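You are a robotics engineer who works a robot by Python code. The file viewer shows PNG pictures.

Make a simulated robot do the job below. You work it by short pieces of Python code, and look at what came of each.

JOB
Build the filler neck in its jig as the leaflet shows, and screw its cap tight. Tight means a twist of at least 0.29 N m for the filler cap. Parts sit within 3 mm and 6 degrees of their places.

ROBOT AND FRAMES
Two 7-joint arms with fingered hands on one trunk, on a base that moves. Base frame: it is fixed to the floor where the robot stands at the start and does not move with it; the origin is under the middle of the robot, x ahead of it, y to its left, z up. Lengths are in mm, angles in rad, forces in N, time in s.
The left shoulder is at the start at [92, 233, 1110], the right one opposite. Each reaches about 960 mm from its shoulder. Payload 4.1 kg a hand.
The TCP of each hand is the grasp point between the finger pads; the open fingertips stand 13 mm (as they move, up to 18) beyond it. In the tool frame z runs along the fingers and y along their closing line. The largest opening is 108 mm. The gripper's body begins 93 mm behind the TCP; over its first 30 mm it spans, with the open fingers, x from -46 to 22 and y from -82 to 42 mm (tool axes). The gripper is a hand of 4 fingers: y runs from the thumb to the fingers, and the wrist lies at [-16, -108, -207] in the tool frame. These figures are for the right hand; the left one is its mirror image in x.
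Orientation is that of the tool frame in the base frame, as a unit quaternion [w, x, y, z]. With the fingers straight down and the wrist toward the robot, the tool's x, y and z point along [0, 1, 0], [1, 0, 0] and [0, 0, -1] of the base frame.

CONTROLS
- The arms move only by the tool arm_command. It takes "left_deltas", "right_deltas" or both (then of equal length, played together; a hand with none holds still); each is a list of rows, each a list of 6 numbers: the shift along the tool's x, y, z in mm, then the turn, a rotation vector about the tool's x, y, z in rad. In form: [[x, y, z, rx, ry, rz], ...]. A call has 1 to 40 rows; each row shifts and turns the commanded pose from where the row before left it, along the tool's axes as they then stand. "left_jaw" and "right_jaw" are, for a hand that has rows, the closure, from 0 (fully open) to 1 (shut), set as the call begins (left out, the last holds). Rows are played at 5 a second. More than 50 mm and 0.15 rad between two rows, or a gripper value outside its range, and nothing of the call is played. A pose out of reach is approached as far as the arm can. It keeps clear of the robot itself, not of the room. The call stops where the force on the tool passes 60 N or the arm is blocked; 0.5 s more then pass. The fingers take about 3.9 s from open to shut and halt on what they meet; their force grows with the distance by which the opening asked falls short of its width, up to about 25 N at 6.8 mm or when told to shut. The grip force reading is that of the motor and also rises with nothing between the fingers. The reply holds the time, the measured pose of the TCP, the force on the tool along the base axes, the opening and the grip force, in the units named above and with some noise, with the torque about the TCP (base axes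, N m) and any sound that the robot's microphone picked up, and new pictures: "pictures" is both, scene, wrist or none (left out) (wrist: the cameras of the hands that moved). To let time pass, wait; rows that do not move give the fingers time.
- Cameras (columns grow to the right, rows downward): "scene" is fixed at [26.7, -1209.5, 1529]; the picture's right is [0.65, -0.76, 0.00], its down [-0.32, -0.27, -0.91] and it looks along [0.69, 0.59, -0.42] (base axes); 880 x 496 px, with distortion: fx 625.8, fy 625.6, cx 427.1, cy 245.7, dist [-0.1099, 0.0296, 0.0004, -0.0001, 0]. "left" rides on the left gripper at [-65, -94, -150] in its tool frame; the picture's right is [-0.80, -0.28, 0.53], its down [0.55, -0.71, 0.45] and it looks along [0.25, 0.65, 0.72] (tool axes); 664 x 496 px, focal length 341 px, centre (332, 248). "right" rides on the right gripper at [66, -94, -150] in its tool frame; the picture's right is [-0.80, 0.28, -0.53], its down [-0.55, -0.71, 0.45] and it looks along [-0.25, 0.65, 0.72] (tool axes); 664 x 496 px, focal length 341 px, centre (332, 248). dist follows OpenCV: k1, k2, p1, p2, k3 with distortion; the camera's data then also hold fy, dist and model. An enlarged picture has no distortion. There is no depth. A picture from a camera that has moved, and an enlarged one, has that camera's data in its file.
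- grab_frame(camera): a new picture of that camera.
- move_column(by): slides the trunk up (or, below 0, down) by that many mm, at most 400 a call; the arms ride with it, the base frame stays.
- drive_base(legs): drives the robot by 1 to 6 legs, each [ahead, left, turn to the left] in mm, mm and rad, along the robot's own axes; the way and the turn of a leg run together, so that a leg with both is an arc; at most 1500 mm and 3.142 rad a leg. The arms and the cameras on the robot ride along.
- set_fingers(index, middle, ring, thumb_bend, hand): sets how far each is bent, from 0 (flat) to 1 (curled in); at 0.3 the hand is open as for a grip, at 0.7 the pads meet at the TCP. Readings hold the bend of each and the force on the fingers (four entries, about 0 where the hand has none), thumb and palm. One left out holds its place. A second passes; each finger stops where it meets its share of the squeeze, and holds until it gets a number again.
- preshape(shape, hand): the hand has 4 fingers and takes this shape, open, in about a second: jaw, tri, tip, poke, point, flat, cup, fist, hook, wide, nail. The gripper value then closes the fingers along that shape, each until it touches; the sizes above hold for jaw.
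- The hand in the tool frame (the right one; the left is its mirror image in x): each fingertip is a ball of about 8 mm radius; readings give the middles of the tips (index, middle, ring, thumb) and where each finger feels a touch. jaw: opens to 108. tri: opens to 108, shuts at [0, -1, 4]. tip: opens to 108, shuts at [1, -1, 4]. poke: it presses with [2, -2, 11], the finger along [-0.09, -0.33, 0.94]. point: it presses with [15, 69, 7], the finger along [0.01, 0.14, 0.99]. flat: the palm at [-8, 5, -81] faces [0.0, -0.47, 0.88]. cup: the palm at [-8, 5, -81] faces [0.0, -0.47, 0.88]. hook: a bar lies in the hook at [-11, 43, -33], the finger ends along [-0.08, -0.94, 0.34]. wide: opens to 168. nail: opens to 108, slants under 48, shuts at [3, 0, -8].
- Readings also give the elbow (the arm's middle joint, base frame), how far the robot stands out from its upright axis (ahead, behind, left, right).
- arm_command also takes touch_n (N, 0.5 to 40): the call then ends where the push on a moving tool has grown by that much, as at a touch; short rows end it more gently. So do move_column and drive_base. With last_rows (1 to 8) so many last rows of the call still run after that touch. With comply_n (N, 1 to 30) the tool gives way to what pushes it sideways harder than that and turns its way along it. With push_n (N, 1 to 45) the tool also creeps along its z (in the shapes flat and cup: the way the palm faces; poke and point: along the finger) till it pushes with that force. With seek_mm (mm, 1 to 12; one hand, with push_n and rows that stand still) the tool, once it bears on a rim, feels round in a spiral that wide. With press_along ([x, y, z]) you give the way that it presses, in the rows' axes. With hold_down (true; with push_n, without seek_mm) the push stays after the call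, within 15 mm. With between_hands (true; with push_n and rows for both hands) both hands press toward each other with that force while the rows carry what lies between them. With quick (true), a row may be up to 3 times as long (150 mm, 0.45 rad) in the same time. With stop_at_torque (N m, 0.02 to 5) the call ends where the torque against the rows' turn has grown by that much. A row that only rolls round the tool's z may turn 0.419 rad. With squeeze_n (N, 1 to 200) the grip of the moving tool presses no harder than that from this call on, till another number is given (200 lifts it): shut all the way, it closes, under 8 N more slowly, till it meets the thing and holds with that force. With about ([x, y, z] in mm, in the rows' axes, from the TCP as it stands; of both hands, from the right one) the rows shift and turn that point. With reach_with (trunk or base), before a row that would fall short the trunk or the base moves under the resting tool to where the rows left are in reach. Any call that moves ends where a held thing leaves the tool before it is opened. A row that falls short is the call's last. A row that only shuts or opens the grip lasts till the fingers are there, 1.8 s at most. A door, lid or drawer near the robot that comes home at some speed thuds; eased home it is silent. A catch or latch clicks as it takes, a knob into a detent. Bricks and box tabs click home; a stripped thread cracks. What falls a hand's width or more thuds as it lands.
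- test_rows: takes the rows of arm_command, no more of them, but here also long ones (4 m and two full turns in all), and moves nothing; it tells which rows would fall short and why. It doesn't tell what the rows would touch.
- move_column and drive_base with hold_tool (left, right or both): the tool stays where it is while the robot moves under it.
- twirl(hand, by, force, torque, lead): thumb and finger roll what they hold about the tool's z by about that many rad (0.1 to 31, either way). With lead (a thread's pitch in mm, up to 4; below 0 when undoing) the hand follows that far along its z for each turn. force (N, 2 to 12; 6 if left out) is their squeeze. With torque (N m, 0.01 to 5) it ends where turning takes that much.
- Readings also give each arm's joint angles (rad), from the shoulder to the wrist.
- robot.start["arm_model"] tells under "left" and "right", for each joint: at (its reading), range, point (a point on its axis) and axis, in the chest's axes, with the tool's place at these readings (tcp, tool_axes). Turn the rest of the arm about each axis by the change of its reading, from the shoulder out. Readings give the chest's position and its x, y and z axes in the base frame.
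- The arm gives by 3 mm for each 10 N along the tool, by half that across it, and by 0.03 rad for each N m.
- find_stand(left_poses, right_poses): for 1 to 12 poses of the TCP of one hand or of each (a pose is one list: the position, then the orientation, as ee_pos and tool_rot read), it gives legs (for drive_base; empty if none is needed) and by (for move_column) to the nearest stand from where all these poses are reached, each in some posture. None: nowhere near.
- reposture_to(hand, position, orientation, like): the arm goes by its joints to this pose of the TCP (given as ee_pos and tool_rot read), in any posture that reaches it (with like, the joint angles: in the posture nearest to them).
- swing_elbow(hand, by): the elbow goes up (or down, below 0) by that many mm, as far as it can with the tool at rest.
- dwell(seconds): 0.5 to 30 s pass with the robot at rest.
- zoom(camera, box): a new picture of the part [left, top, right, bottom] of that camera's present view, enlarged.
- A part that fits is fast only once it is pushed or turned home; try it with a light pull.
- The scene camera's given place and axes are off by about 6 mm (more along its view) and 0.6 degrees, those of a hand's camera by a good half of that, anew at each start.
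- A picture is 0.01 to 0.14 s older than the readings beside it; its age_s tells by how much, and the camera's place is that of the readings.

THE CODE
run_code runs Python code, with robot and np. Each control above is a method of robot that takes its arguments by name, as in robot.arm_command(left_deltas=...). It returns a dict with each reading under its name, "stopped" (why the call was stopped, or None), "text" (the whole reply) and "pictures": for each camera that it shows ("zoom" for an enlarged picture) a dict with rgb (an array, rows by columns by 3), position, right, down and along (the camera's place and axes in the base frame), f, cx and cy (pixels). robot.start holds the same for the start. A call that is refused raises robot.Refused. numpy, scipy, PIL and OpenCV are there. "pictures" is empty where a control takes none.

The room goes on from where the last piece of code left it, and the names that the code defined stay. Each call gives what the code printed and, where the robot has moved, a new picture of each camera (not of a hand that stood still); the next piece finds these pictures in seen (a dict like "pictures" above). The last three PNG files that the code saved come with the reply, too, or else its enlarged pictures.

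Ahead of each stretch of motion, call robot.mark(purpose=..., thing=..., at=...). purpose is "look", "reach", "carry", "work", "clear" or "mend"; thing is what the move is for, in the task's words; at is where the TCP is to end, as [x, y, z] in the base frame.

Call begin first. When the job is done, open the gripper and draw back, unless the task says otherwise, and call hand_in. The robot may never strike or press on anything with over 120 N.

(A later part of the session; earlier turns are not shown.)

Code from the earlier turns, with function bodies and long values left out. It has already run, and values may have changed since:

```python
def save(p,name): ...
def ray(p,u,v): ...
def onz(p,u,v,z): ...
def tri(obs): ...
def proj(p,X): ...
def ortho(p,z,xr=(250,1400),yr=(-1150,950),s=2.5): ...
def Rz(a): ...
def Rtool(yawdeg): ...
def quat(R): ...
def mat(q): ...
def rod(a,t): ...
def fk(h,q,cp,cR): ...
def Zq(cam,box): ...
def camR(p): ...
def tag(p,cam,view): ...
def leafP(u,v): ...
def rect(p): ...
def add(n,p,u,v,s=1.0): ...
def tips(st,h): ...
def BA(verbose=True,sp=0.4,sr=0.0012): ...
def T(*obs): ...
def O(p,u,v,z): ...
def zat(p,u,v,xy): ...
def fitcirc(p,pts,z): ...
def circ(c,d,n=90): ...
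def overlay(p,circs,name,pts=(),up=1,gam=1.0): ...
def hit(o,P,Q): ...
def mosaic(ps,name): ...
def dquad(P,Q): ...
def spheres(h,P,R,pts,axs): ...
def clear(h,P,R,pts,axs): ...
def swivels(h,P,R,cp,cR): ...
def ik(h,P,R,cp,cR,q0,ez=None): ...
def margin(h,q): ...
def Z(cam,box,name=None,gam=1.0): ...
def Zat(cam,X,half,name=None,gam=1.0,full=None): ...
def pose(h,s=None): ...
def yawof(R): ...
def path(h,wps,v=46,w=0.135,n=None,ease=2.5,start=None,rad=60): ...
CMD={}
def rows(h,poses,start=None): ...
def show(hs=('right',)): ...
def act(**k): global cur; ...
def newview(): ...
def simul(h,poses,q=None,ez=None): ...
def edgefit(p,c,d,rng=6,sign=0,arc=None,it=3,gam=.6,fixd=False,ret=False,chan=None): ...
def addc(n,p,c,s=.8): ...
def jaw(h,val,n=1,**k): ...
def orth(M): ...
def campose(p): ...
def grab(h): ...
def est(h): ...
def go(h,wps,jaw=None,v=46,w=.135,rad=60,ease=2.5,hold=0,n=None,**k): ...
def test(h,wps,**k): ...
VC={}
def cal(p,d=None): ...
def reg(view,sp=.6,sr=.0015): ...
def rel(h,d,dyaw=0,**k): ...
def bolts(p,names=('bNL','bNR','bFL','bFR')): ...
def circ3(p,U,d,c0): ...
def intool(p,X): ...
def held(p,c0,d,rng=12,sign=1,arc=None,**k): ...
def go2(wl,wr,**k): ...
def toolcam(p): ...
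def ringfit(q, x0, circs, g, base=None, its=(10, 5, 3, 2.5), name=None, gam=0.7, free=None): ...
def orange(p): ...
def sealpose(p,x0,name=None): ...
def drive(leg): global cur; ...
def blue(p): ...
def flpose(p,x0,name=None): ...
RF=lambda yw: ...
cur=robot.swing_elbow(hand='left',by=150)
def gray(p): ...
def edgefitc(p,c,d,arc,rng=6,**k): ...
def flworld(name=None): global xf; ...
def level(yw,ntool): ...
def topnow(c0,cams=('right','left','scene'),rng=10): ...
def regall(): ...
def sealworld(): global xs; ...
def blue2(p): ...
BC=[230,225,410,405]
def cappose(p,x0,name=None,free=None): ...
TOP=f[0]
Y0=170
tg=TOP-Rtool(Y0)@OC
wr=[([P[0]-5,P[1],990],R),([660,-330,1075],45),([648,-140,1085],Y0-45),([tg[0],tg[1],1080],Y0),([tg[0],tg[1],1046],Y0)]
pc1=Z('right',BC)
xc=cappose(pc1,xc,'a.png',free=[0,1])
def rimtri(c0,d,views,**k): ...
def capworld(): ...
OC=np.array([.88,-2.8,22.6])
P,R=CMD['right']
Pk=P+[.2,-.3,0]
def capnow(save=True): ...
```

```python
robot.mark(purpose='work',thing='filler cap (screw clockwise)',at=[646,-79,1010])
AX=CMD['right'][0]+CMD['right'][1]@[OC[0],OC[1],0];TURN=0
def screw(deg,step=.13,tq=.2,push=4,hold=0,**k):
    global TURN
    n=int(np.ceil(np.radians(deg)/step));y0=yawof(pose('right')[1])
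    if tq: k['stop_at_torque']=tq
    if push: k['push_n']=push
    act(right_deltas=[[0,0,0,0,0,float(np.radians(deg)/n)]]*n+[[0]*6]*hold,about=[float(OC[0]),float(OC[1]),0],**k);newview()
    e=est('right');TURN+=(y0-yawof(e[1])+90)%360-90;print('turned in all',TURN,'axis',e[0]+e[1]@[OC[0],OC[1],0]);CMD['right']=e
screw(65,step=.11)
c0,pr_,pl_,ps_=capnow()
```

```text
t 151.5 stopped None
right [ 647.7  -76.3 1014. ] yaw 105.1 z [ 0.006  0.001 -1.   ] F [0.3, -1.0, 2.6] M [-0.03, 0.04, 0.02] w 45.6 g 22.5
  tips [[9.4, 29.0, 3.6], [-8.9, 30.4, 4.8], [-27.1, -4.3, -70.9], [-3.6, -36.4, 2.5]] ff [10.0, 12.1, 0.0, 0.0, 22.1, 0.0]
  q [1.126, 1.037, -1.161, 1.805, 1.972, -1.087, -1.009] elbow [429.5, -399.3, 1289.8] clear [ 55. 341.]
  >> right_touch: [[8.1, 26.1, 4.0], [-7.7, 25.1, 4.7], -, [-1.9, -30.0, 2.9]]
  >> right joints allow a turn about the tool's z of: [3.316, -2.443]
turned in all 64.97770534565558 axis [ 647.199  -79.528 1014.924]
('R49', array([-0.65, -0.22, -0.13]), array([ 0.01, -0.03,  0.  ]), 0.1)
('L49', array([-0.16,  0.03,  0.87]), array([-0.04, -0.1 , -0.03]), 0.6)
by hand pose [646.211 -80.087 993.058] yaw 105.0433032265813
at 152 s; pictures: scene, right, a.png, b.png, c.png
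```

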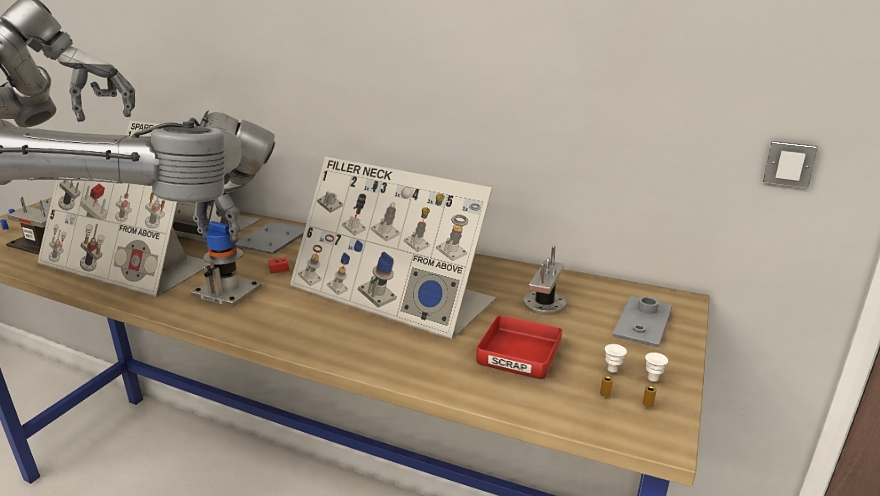

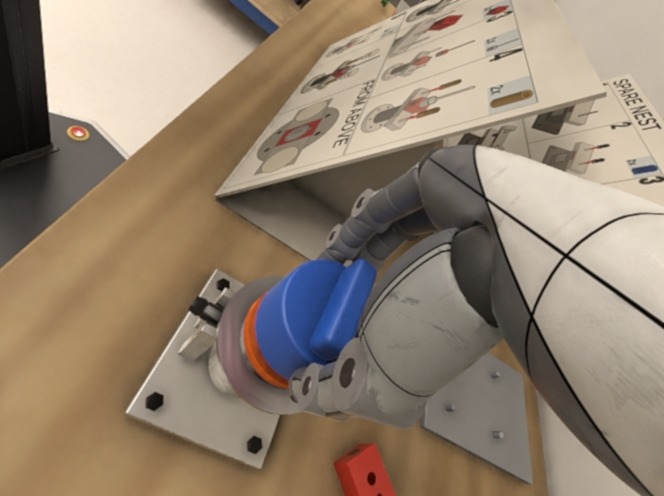

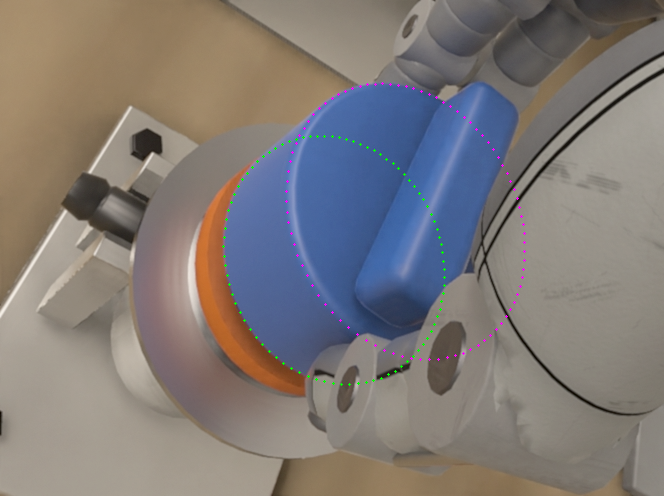

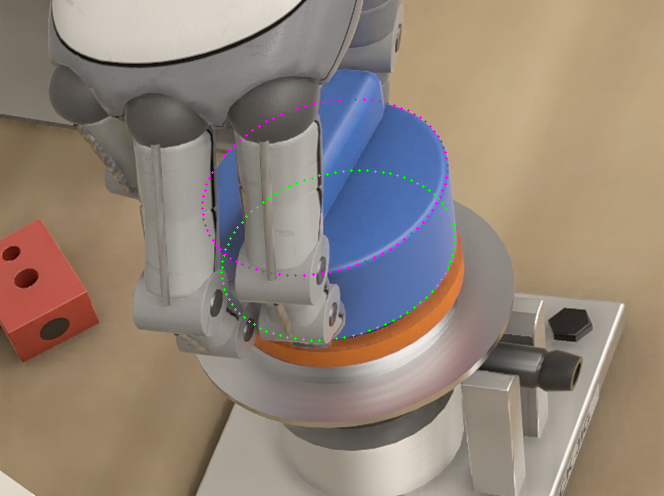

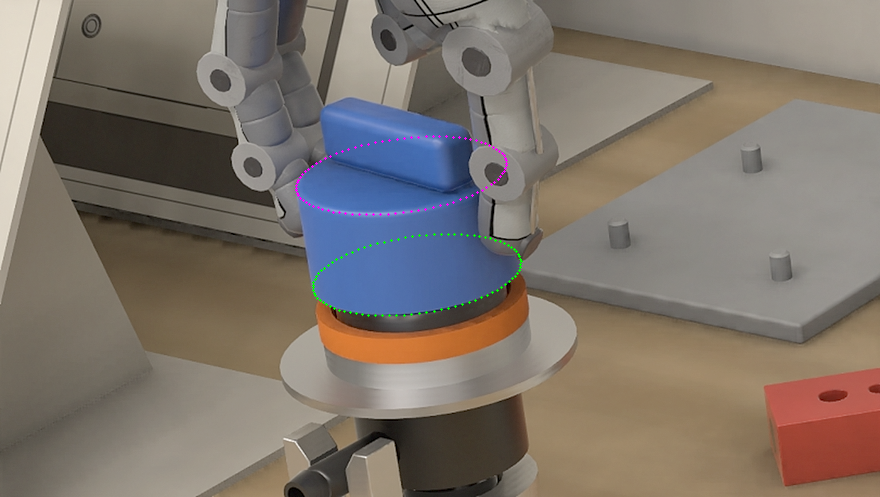

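```python
def capz(ps_,pl_,pr_,c0,arcS,arcL=None):
    v=[(pr_,[(-40,60)]),(ps_,arcS)]+([(pl_,arcL)] if arcL else [])
    X=rimtri(c0,58.5,v,rng=6,chan=[1,0,-1],sign=1);print('cap rim',X,intool(pr_,X[0]));return X[0]
capz(ps_,pl_,pr_,c0,[(-80,70)])
screw(118,step=.13)
c0,pr_,pl_,ps_=capnow()
```

```text
right (array([646.184, -80.184, 993.058]), 58.5, '41/51')
   scene (array([646.377, -80.062, 993.058]), 58.5, '71/75')
cap rim (array([646.196, -80.289, 993.185]), [0.0, 0.0]) [ 0.946 -2.991 22.473]
t 155.2 stopped None
right [ 649.4  -80.7 1013.8] yaw -13.1 z [-0.    0.01 -1.  ] F [-0.8, -1.1, 2.4] M [0.0, 0.1, 0.04] w 45.6 g 21.6
  tips [[10.0, 29.5, 3.7], [-9.0, 29.6, 3.0], [-27.1, -4.3, -70.9], [-3.6, -36.4, 2.5]] ff [9.7, 11.8, 0.1, 0.1, 22.1, 0.0]
  q [0.831, 0.89, -1.1, 2.231, 0.48, -1.653, 1.6] elbow [405.7, -381.4, 1179.4] clear [ 90. 339.]
  >> right_touch: [[9.1, 25.3, 4.1], [-7.1, 25.1, 3.1], -, [-1.8, -30.8, 3.0]]
  >> right joints allow a turn about the tool's z of: [1.222, -4.538]
turned in all 183.19232027384456 axis [ 647.273  -80.    1014.007]
('R50', array([-0.7 ,  0.94, -0.11]), array([-0.03, -0.02, -0.  ]), 0.2)
('L50', array([ 0.57, -0.4 ,  0.64]), array([ 0.01, -0.03, -0.01]), 0.7)
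by hand pose [646.688 -80.311 990.823] yaw -13.240849718760503
at 155 s; pictures: scene, right, a.png, b.png, c.png
```

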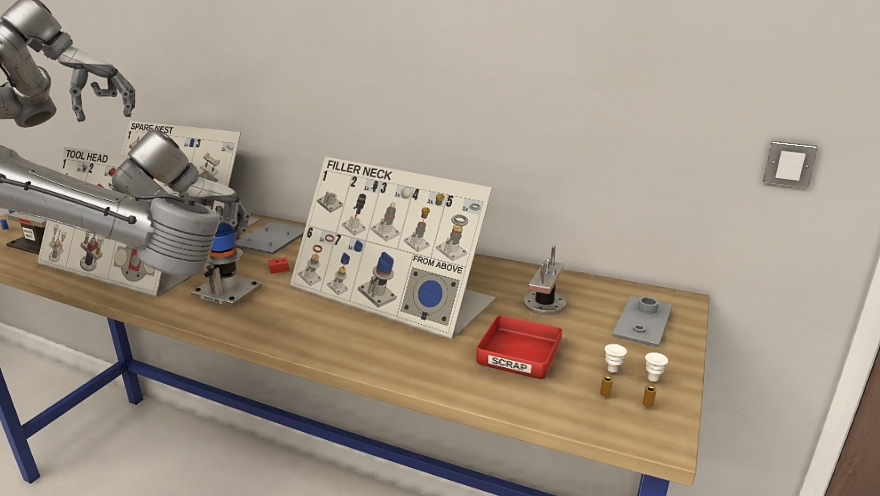

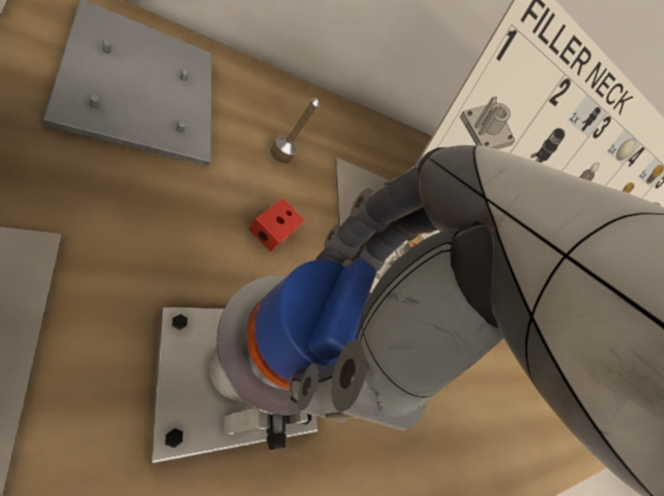

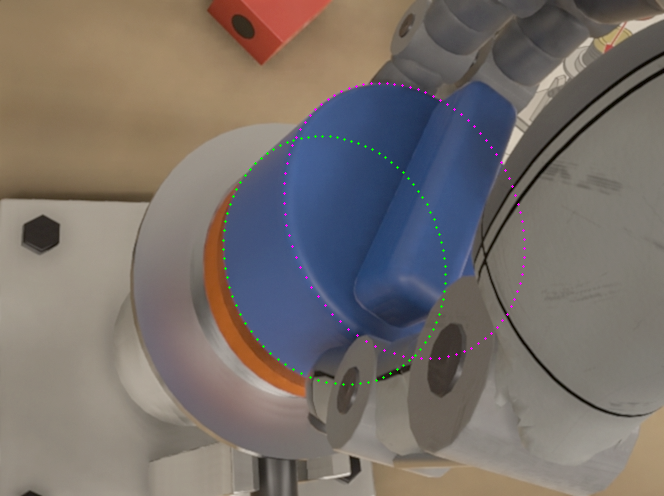

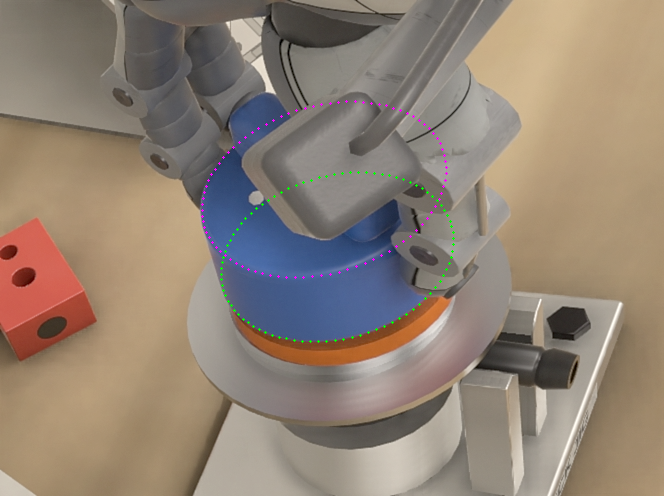

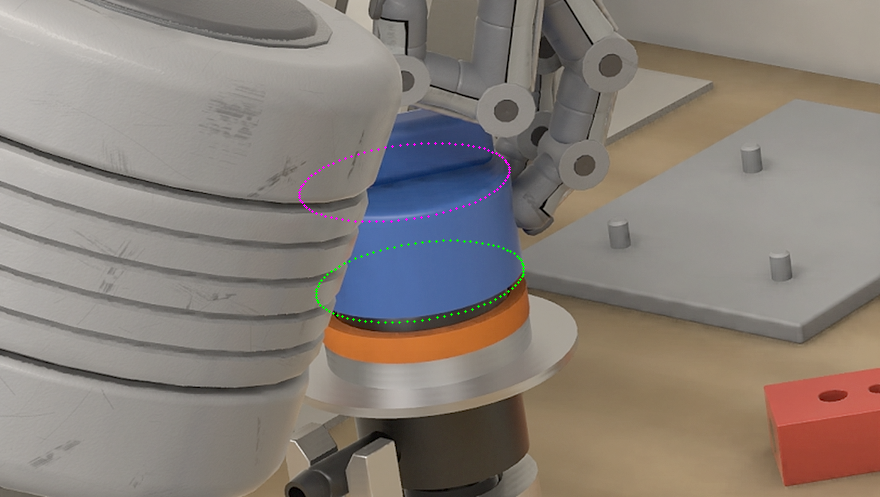

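```python
cz=capz(ps_,pl_,pr_,c0,[(-45,80)],[(-80,20)])
def rewind(deg):
    jaw('right',0.27,n=1)
    n=int(np.ceil(np.radians(deg)/.24));w=np.minimum(1,np.minimum(np.arange(n+1)+1,n+1-np.arange(n+1))/2);w=w/w.sum()*np.radians(deg)
    rw=[[0,0,0,0,0,-float(a)] for a in w];t=robot.test_rows(right_deltas=rw)['text']
    if not t.startswith('every row'): print(t);return
    try: act(right_deltas=rw+[[0]*6],about=[float(OC[0]),float(OC[1]),0])
    except robot.Refused as ex:
        print('refused',ex);n=int(np.ceil(np.radians(deg)/.145));act(right_deltas=[[0,0,0,0,0,-float(np.radians(deg)/n)]]*n+[[0]*6],about=[float(OC[0]),float(OC[1]),0])
    newview();CMD['right']=est('right')
rewind(180)
c0,pr_,pl_,ps_=capnow();cz=rimtri(cz,58.5,[(pr_,[(-40,60)]),(ps_,[(-70,80)]),(pl_,[(-75,-5)])],rng=8,chan=[1,0,-1],sign=1);print(cz,intool(pr_,cz[0]));cz=cz[0]
```

```text
right (array([646.356, -80.386, 990.823]), 58.5, '41/50')
   scene (array([647.872, -78.01 , 990.823]), 58.5, '58/63')
   left (array([646.961, -80.146, 990.823]), 58.5, '50/50')
cap rim (array([646.472, -79.941, 991.62 ]), [0.4, 0.3, 0.2]) [ 1.196 -3.095 21.805]
t 157.0 stopped None
right [ 649.6  -82.  1012.7] yaw -13.1 z [-0.001  0.007 -1.   ] F [0.3, 0.4, 0.7] M [-0.02, 0.0, -0.02] w 78.5 g 0.0
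  tips [[9.5, 47.0, 4.4], [-8.9, 47.5, 5.6], [-27.7, -8.3, -60.0], [-5.7, -46.8, 2.9]] ff [0.0, 0.0, 0.0, 0.1, 0.0, 0.0]
  q [0.829, 0.89, -1.101, 2.231, 0.478, -1.653, 1.6] elbow [405.7, -381.4, 1179.4] clear [ 89. 340.]
  >> left_mean force: [0.07, -0.04, 0.17]
  >> right_mean force: [-0.18, -0.26, 1.15]
  >> right joints allow a turn about the tool's z of: [1.222, -4.538]
t 160.5 stopped None
right [ 646.5  -77.5 1010.9] yaw 166.9 z [-0.004  0.002 -1.   ] F [0.0, 0.0, -0.4] M [-0.01, -0.02, 0.0] w 78.5 g 0.1
  tips [[9.5, 47.0, 4.4], [-8.9, 47.5, 5.6], [-27.7, -8.3, -60.0], [-5.7, -46.8, 2.9]] ff [0.0, 0.0, 0.1, 0.0, 0.0, 0.0]
  q [1.243, 0.77, -1.192, 1.51, 2.039, -1.751, -1.906] elbow [496.1, -311.2, 1276.3] clear [ 79. 253.]
  >> right joints allow a turn about the tool's z of: [4.363, -1.396]
('R51', array([-1.06, -0.48,  0.44]), array([ 0.01, -0.02,  0.03]), 0.2)
('L51', array([ 0.56, -0.44,  0.48]), array([ 0.01, -0.03, -0.03]), 0.6)
by hand pose [645.58  -80.438 988.869] yaw 166.8279710140612
   right (array([645.998, -80.164, 991.62 ]), 58.5, '50/50')
   scene (array([646.602, -79.81 , 991.62 ]), 58.5, '67/75')
   left (array([646.485, -79.972, 991.62 ]), 58.5, '35/35')
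(array([646.305, -80.107, 991.772]), [0.3, 0.1, 0.2]) [ 0.385 -3.419 19.696]
at 161 s; pictures: scene, right, a.png, b.png, c.png
```

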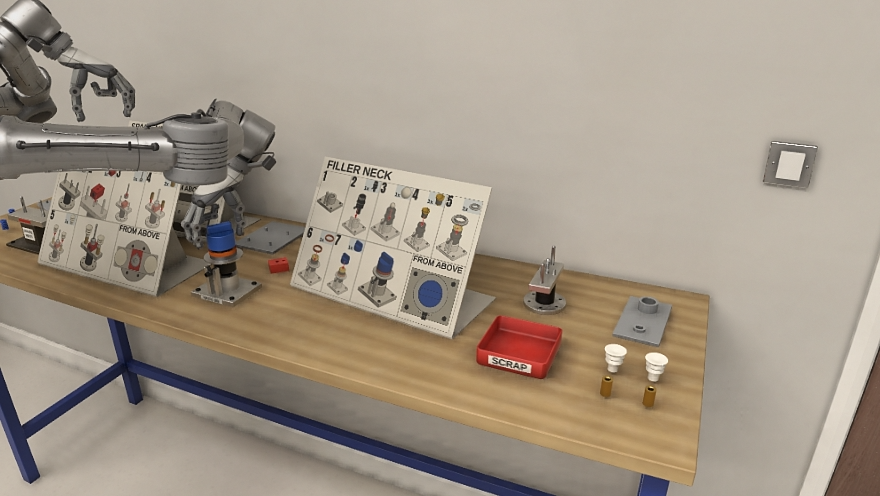

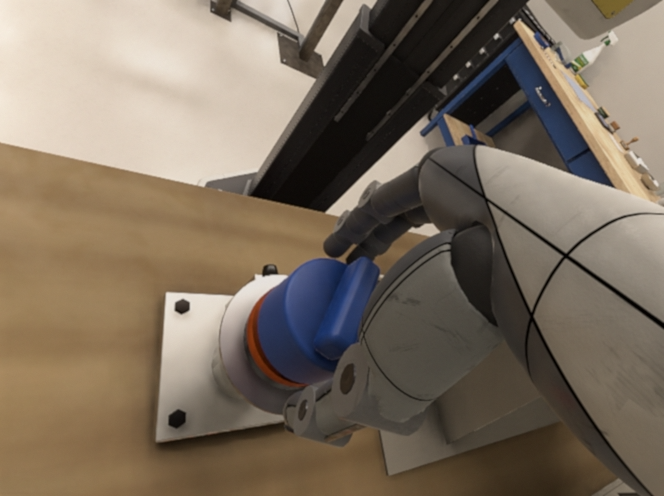

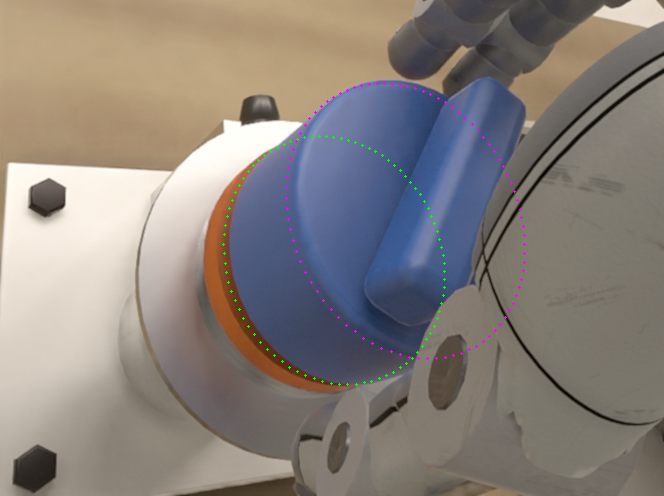

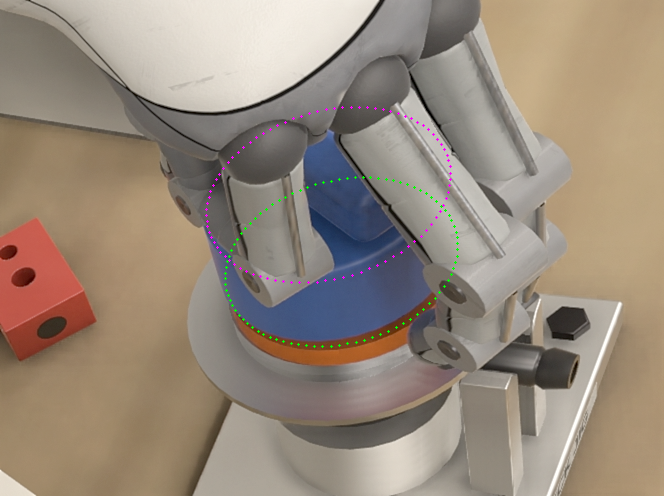

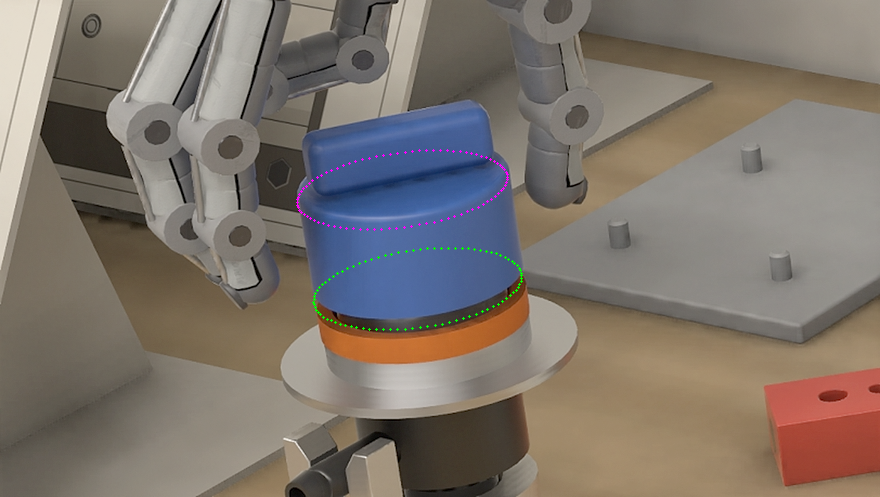

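```python
rel('right',CMD['right'][1]@[-.4,-.4,-2],jaw=1,hold=6,squeeze_n=11)
OC[2]=21.7
screw(180,step=.11,tq=.15,push=3)
c0,pr_,pl_,ps_=capnow()
```

```text
t 162.4 stopped None
right [ 645.8  -77.9 1012.5] yaw 166.9 z [-0.002 -0.001 -1.   ] F [0.1, -0.7, -0.8] M [-0.01, 0.01, 0.0] w 50.3 g 11.2
  tips [[10.2, 32.7, 4.1], [-10.6, 30.8, 3.8], [-27.2, -7.7, -63.2], [-3.0, -33.5, 3.8]] ff [5.5, 4.6, 0.0, 0.1, 10.4, 0.0]
  q [1.246, 0.768, -1.192, 1.508, 2.04, -1.754, -1.902] elbow [497.2, -308.4, 1279.5] clear [ 79. 252.]
  >> left_mean force: [0.08, 0.09, 0.14]
  >> right_mean force: [0.08, -0.08, 0.18]
  >> right_touch: [[9.6, 27.1, 3.6], [-8.1, 25.9, 3.8], -, [-1.7, -29.3, 3.0]]
  >> right joints allow a turn about the tool's z of: [4.363, -1.396]
  est [ 645.039  -77.649 1013.122] cmd [ 645.588  -77.48  1013.541] diff [-0.549 -0.169 -0.42 ] [-0.161 -0.081 -0.009]
t 168.6 stopped None
right [ 650.9  -80.9 1010.1] yaw -13.3 z [-0.001  0.004 -1.   ] F [-1.7, -0.7, 2.7] M [0.02, 0.06, 0.06] w 48.7 g 10.8
  tips [[9.4, 32.5, 4.7], [-9.6, 30.9, 4.9], [-27.0, -3.8, -70.9], [-3.2, -35.3, 3.6]] ff [5.2, 4.8, 0.0, 0.0, 11.0, 0.1]
  q [0.796, 0.86, -1.058, 2.22, 0.461, -1.679, 1.562] elbow [400.6, -377.6, 1163.4] clear [ 87. 339.]
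  >> right_touch: [[7.8, 26.4, 3.6], [-8.1, 26.0, 3.9], -, [-1.7, -30.0, 3.2]]
  >> right joints allow a turn about the tool's z of: [1.222, -4.538]
turned in all 363.44257889840014 axis [ 648.619  -79.575 1010.284]
('R53', array([ 0.16,  0.83, -0.72]), array([-0.04,  0.  ,  0.  ]), 0.1)
('L53', array([ 0.6 , -0.45,  0.51]), array([ 0.01, -0.03, -0.02]), 0.6)
by hand pose [647.644 -79.883 988.961] yaw -13.3509264006052
at 169 s; pictures: scene, right, a.png, b.png, c.png
```

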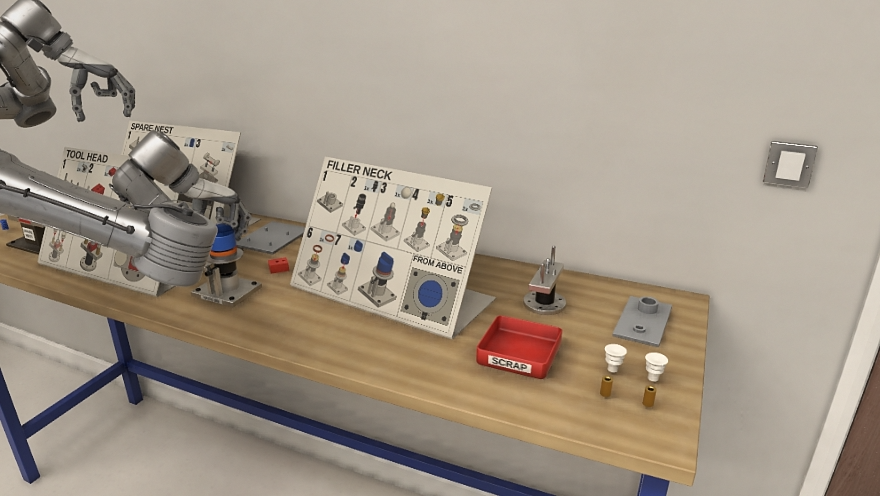

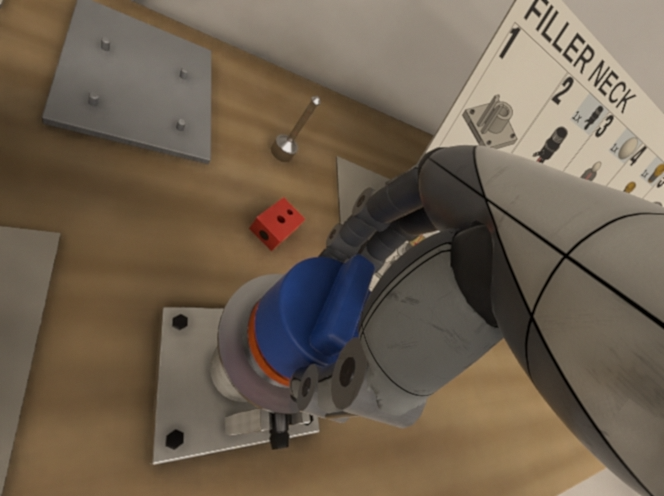

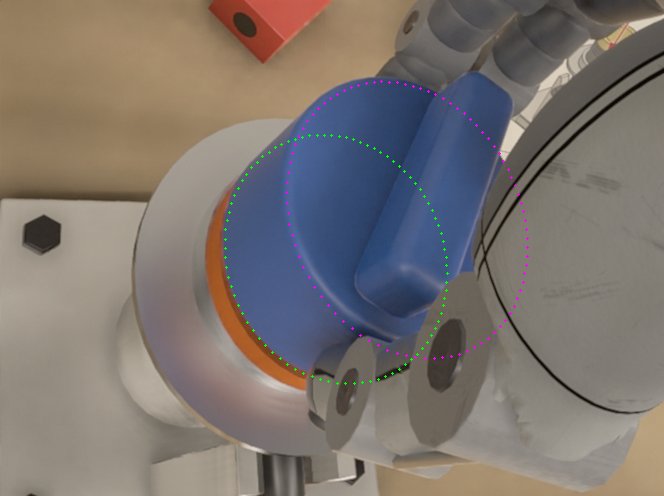

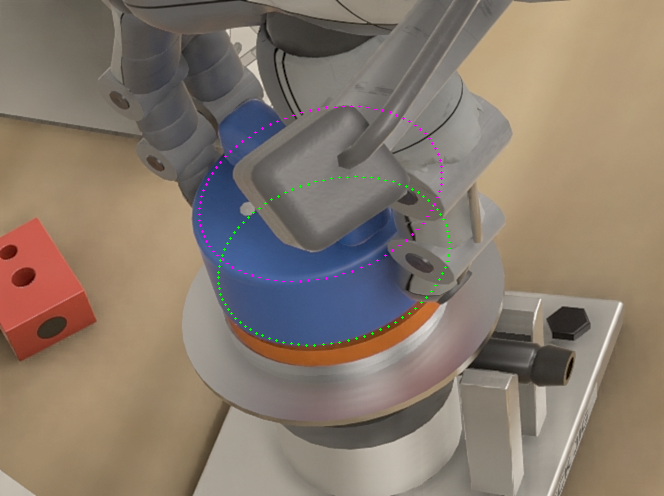

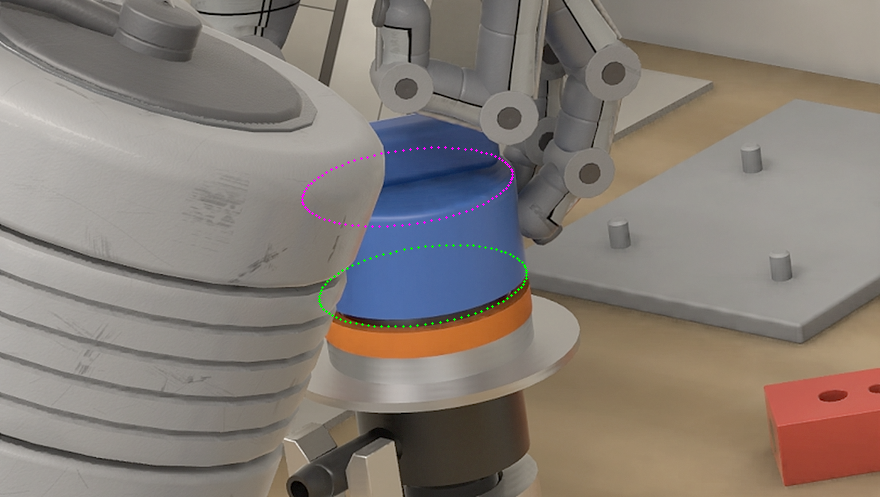

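```python
rewind(180)
c0,pr_,pl_,ps_=capnow();r_=rimtri(cz-[-1,0,1.5],58.5,[(pr_,[(-40,60)]),(ps_,[(-70,80)]),(pl_,[(-75,-5)])],rng=8,chan=[1,0,-1],sign=1);print(r_,intool(pr_,r_[0]));cz=r_[0]
fd=rimtri(np.array([646.5,-80,966.]),84,[(pr_,[(-40,60)]),(ps_,[(-70,70)]),(pl_,[(-75,30)])],rng=6);print('flange underside',fd)
```

```text
t 170.2 stopped None
right [ 652.1  -80.2 1009. ] yaw -13.3 z [-0.003 -0.002 -1.   ] F [0.3, -0.4, -0.4] M [-0.01, 0.01, -0.02] w 78.1 g 0.1
  tips [[9.5, 45.8, 4.2], [-8.8, 47.1, 5.0], [-27.0, -6.6, -61.4], [-4.0, -47.3, 3.2]] ff [0.0, 0.1, 0.1, 0.0, 0.0, 0.1]
  q [0.796, 0.859, -1.059, 2.218, 0.457, -1.681, 1.56] elbow [400.6, -377.6, 1163.4] clear [ 86. 338.]
  >> left_mean force: [-0.2, -0.05, 0.15]
  >> right_mean force: [-0.45, -0.11, 1.05]
  >> right joints allow a turn about the tool's z of: [1.222, -4.538]
t 173.8 stopped None
right [ 646.3  -79.3 1009.8] yaw 167.1 z [ 0.002  0.004 -1.   ] F [-0.5, 0.2, 0.4] M [-0.07, -0.02, -0.01] w 78.9 g 0.2
  tips [[9.5, 45.8, 4.2], [-8.8, 47.1, 5.0], [-27.0, -6.9, -60.1], [-4.0, -47.3, 3.2]] ff [0.1, 0.0, 0.1, 0.1, 0.1, 0.1]
  q [1.227, 0.766, -1.173, 1.515, 2.019, -1.758, -1.904] elbow [495.7, -309.5, 1274.8] clear [ 78. 254.]
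  >> right joints allow a turn about the tool's z of: [4.363, -1.396]
('R54', array([-0.06, -0.36, -0.  ]), array([0.01, 0.  , 0.02]), 0.1)
('L54', array([ 0.62, -0.47,  0.44]), array([ 0.01, -0.02, -0.02]), 0.6)
by hand pose [646.195 -80.492 987.15 ] yaw 167.01236229565865
   right (array([646.165, -80.225, 990.272]), 58.5, '50/50')
   scene (array([645.567, -80.986, 990.272]), 58.5, '73/75')
   left (array([645.789, -79.476, 990.272]), 58.5, '35/35')
(array([646.055, -79.899, 989.737]), [0.1, 0.1, 0.1]) [ 0.321 -2.531 19.116]
   right (array([645.8  , -79.647, 966.   ]), 84.0, '47/50')
   scene (array([646.404, -79.6  , 966.   ]), 84.0, '66/70')
   left (array([646.091, -79.914, 966.   ]), 84.0, '44/53')
flange underside (array([646.04 , -79.853, 966.225]), [0.2, 0.2, 0.1])
at 174 s; pictures: scene, right, a.png, b.png, c.png
```

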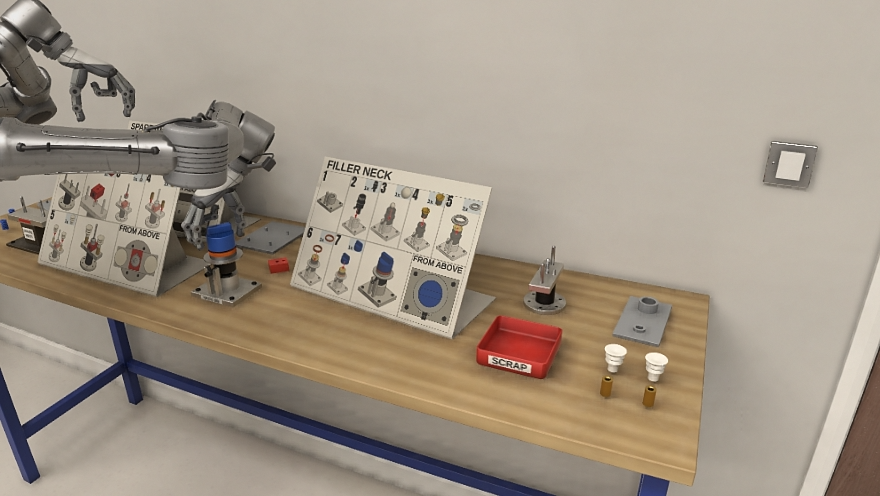

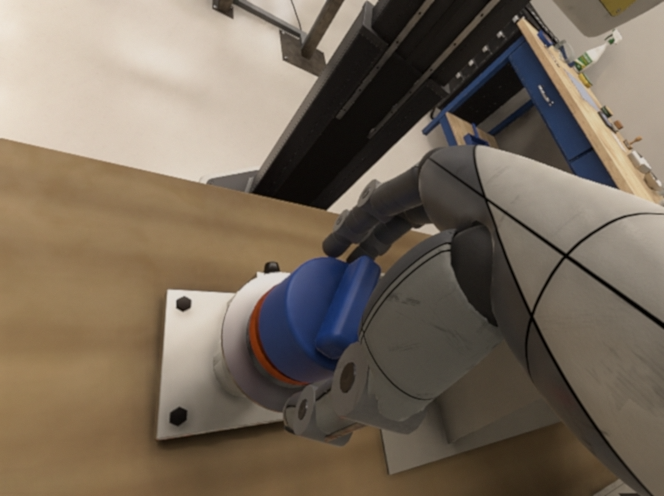

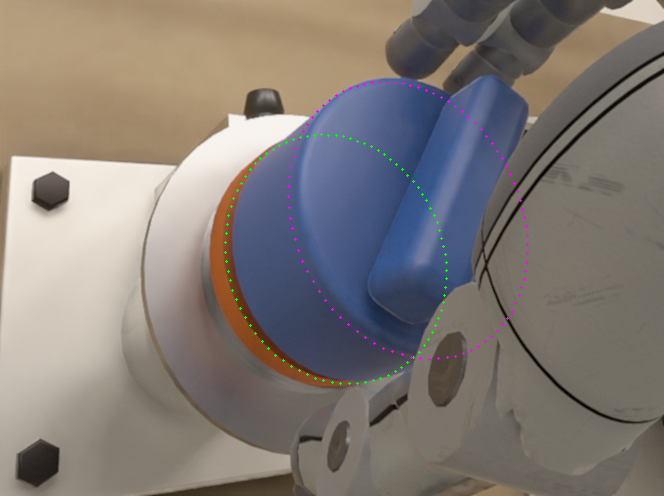

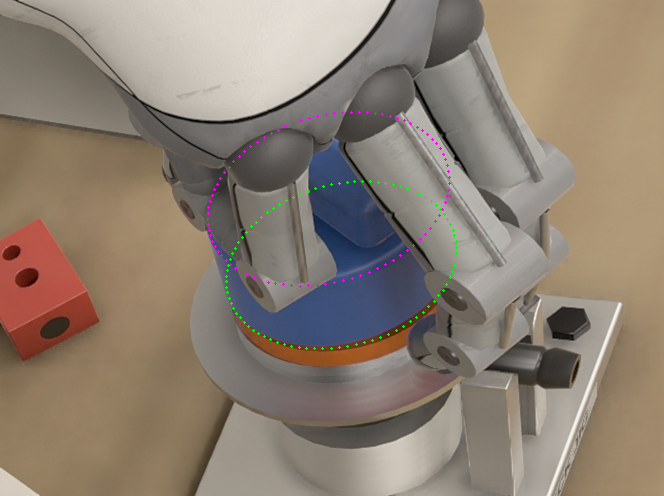

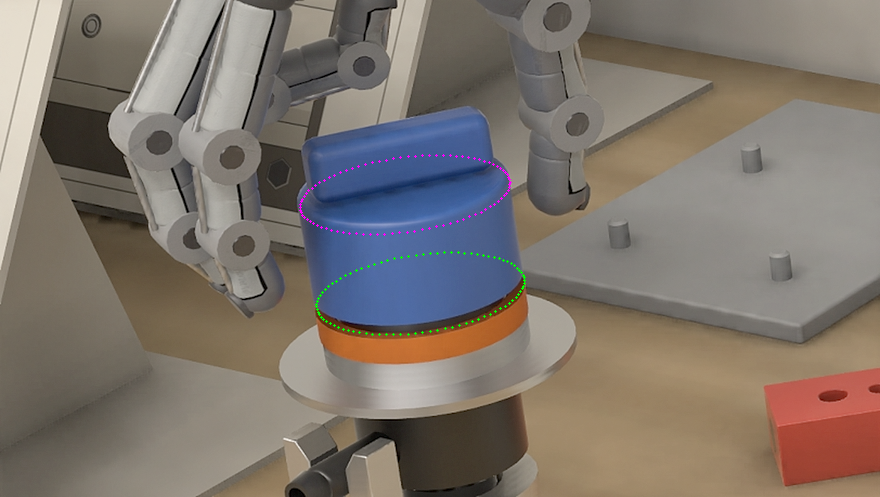

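```python
OC[:2]=[.8,-2.1]
rel('right',CMD['right'][1]@[-.4,-.3,-2.3],jaw=1,hold=6,squeeze_n=12)
screw(180,step=.11,tq=.15,push=4)
c0,pr_,pl_,ps_=capnow()
```

```text
t 175.7 stopped None
right [ 645.8  -77.6 1010.6] yaw 166.9 z [ 0.002  0.004 -1.   ] F [0.7, -0.1, 1.0] M [0.0, 0.01, -0.01] w 49.2 g 11.6
  tips [[10.4, 32.4, 4.1], [-8.9, 31.4, 4.2], [-27.7, -7.1, -62.6], [-3.9, -35.1, 3.8]] ff [5.7, 4.4, 0.0, 0.0, 10.8, 0.0]
  q [1.229, 0.768, -1.171, 1.518, 2.023, -1.759, -1.897] elbow [491.2, -309.1, 1274.9] clear [ 78. 254.]
  >> left_mean force: [-0.03, -0.01, 0.02]
  >> right_mean force: [-0.07, 0.0, 0.3]
  >> right_touch: [[8.7, 26.4, 4.0], [-7.2, 25.7, 4.1], -, [-1.9, -28.3, 3.0]]
  >> right joints allow a turn about the tool's z of: [4.363, -1.396]
  est [ 644.636  -77.126 1011.399] cmd [ 645.499  -78.798 1011.56 ] diff [-0.863  1.671 -0.16 ] [ 0.039 -0.049 -0.105]
t 182.0 stopped None
right [ 649.1  -80.3 1009. ] yaw -13.1 z [ 0.003  0.01  -1.   ] F [-0.7, -1.3, 2.6] M [0.01, 0.04, 0.08] w 49.8 g 11.8
  tips [[9.2, 30.4, 4.0], [-10.2, 30.0, 4.6], [-26.7, -3.7, -71.0], [-3.1, -36.3, 3.1]] ff [6.7, 5.0, 0.0, 0.1, 12.3, 0.0]
  q [0.766, 0.846, -1.03, 2.22, 0.44, -1.682, 1.538] elbow [396.7, -379.5, 1151.1] clear [ 89. 341.]
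  >> right_touch: [[7.3, 25.8, 4.3], [-8.1, 24.4, 4.2], -, [-1.6, -29.4, 3.0]]
  >> right joints allow a turn about the tool's z of: [1.222, -4.538]
turned in all 543.3895629444903 axis [ 647.71   -79.404 1008.413]
('R56', array([ 0.45,  0.86, -0.81]), array([-0.05,  0.03,  0.03]), 0.4)
('L56', array([ 0.52, -0.45,  0.5 ]), array([ 0.02, -0.03, -0.02]), 0.6)
by hand pose [646.986 -80.097 986.532] yaw -13.02670479606981
at 182 s; pictures: scene, right, a.png, b.png, c.png
```

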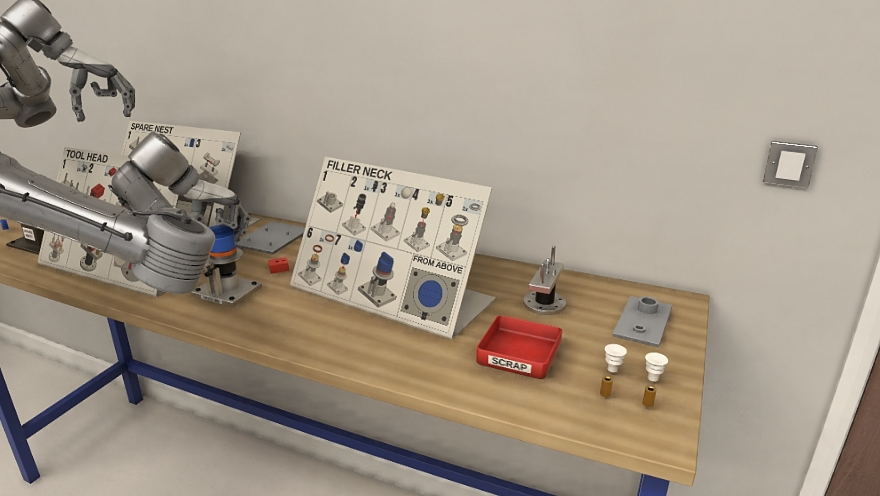

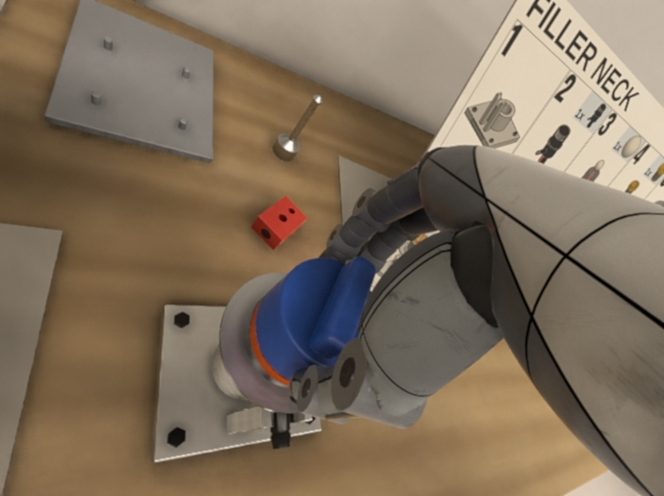

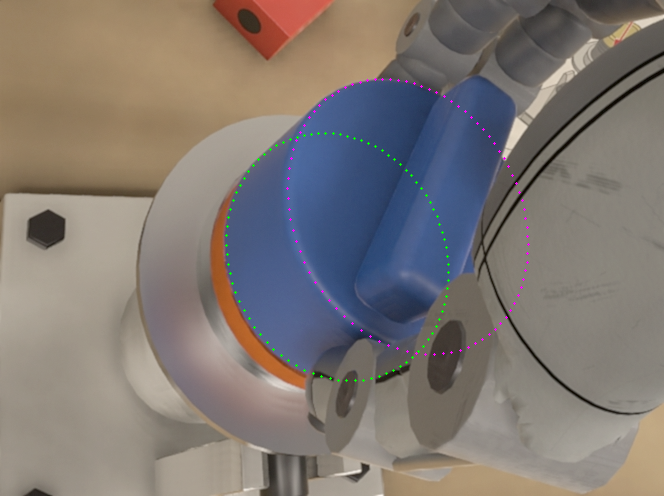

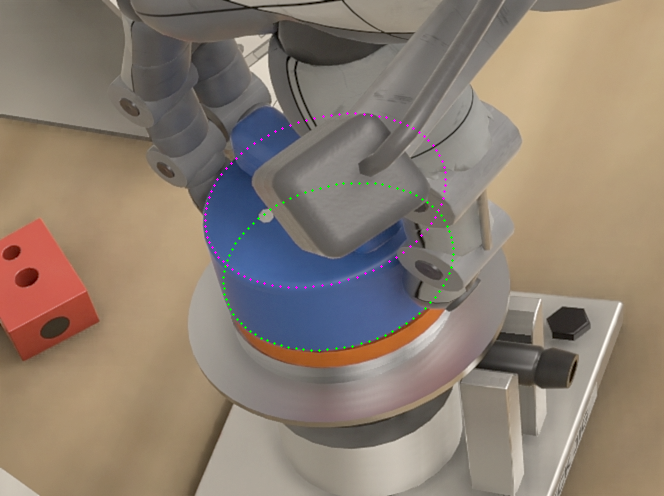

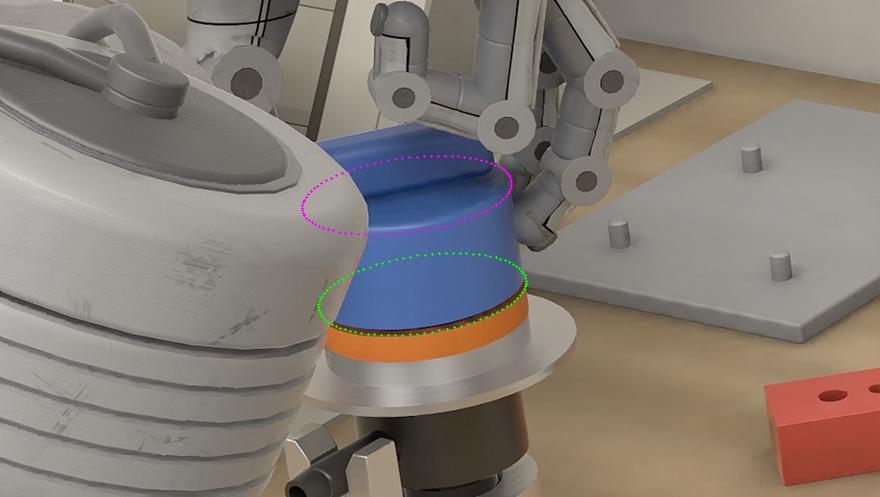

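```python
rewind(180)
c0,pr_,pl_,ps_=capnow();r_=rimtri(cz-[0,0,2],58.5,[(pr_,[(-40,60)]),(ps_,[(-70,80)]),(pl_,[(-75,-5)])],rng=8,chan=[1,0,-1],sign=1);oc=intool(pr_,r_[0]);print(r_,oc);cz=r_[0]
```

```text
t 183.7 stopped None
right [ 650.3  -80.4 1007.2] yaw -13.1 z [ 0.001  0.006 -1.   ] F [-0.8, -0.5, -0.8] M [-0.03, -0.04, -0.03] w 79.1 g 0.1
  tips [[8.8, 46.6, 4.1], [-8.6, 47.6, 3.9], [-26.6, -8.1, -59.2], [-4.6, -46.8, 3.6]] ff [0.1, 0.0, 0.0, 0.0, 0.0, 0.0]
  q [0.766, 0.843, -1.031, 2.218, 0.438, -1.686, 1.536] elbow [395.4, -379.6, 1150.4] clear [ 88. 340.]
  >> left_mean force: [-0.16, -0.2, -0.01]
  >> right_mean force: [-0.18, -0.08, 0.82]
  >> right joints allow a turn about the tool's z of: [1.222, -4.538]
t 187.2 stopped None
right [ 645.7  -78.2 1008.5] yaw 166.4 z [-0.004  0.002 -1.   ] F [0.4, 0.5, -0.1] M [0.01, -0.01, -0.01] w 79.2 g 0.0
  tips [[8.8, 46.6, 4.1], [-10.3, 47.7, 3.4], [-26.6, -8.1, -59.2], [-4.6, -46.8, 3.6]] ff [0.0, 0.1, 0.0, 0.0, 0.1, 0.0]
  q [1.206, 0.756, -1.143, 1.506, 2.004, -1.777, -1.892] elbow [492.2, -311.6, 1267.2] clear [ 77. 252.]
  >> right joints allow a turn about the tool's z of: [4.363, -1.396]
('R57', array([ 1.19, -0.09,  1.3 ]), array([0.  , 0.07, 0.01]), 0.3)
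('L57', array([ 0.53, -0.41,  0.45]), array([ 0.01, -0.03, -0.02]), 0.6)
by hand pose [644.956 -79.795 986.11 ] yaw 166.57724732955433
   right (array([645.98 , -80.233, 987.737]), 58.5, '50/50')
   scene (array([646.423, -80.23 , 987.737]), 58.5, '75/75')
   left (array([646.132, -79.977, 987.737]), 58.5, '35/35')
(array([646.191, -80.19 , 987.725]), [0.2, 0.2, 0.2]) [ 0.892 -3.385 20.079]
at 187 s; pictures: scene, right, a.png, b.png, c.png
```

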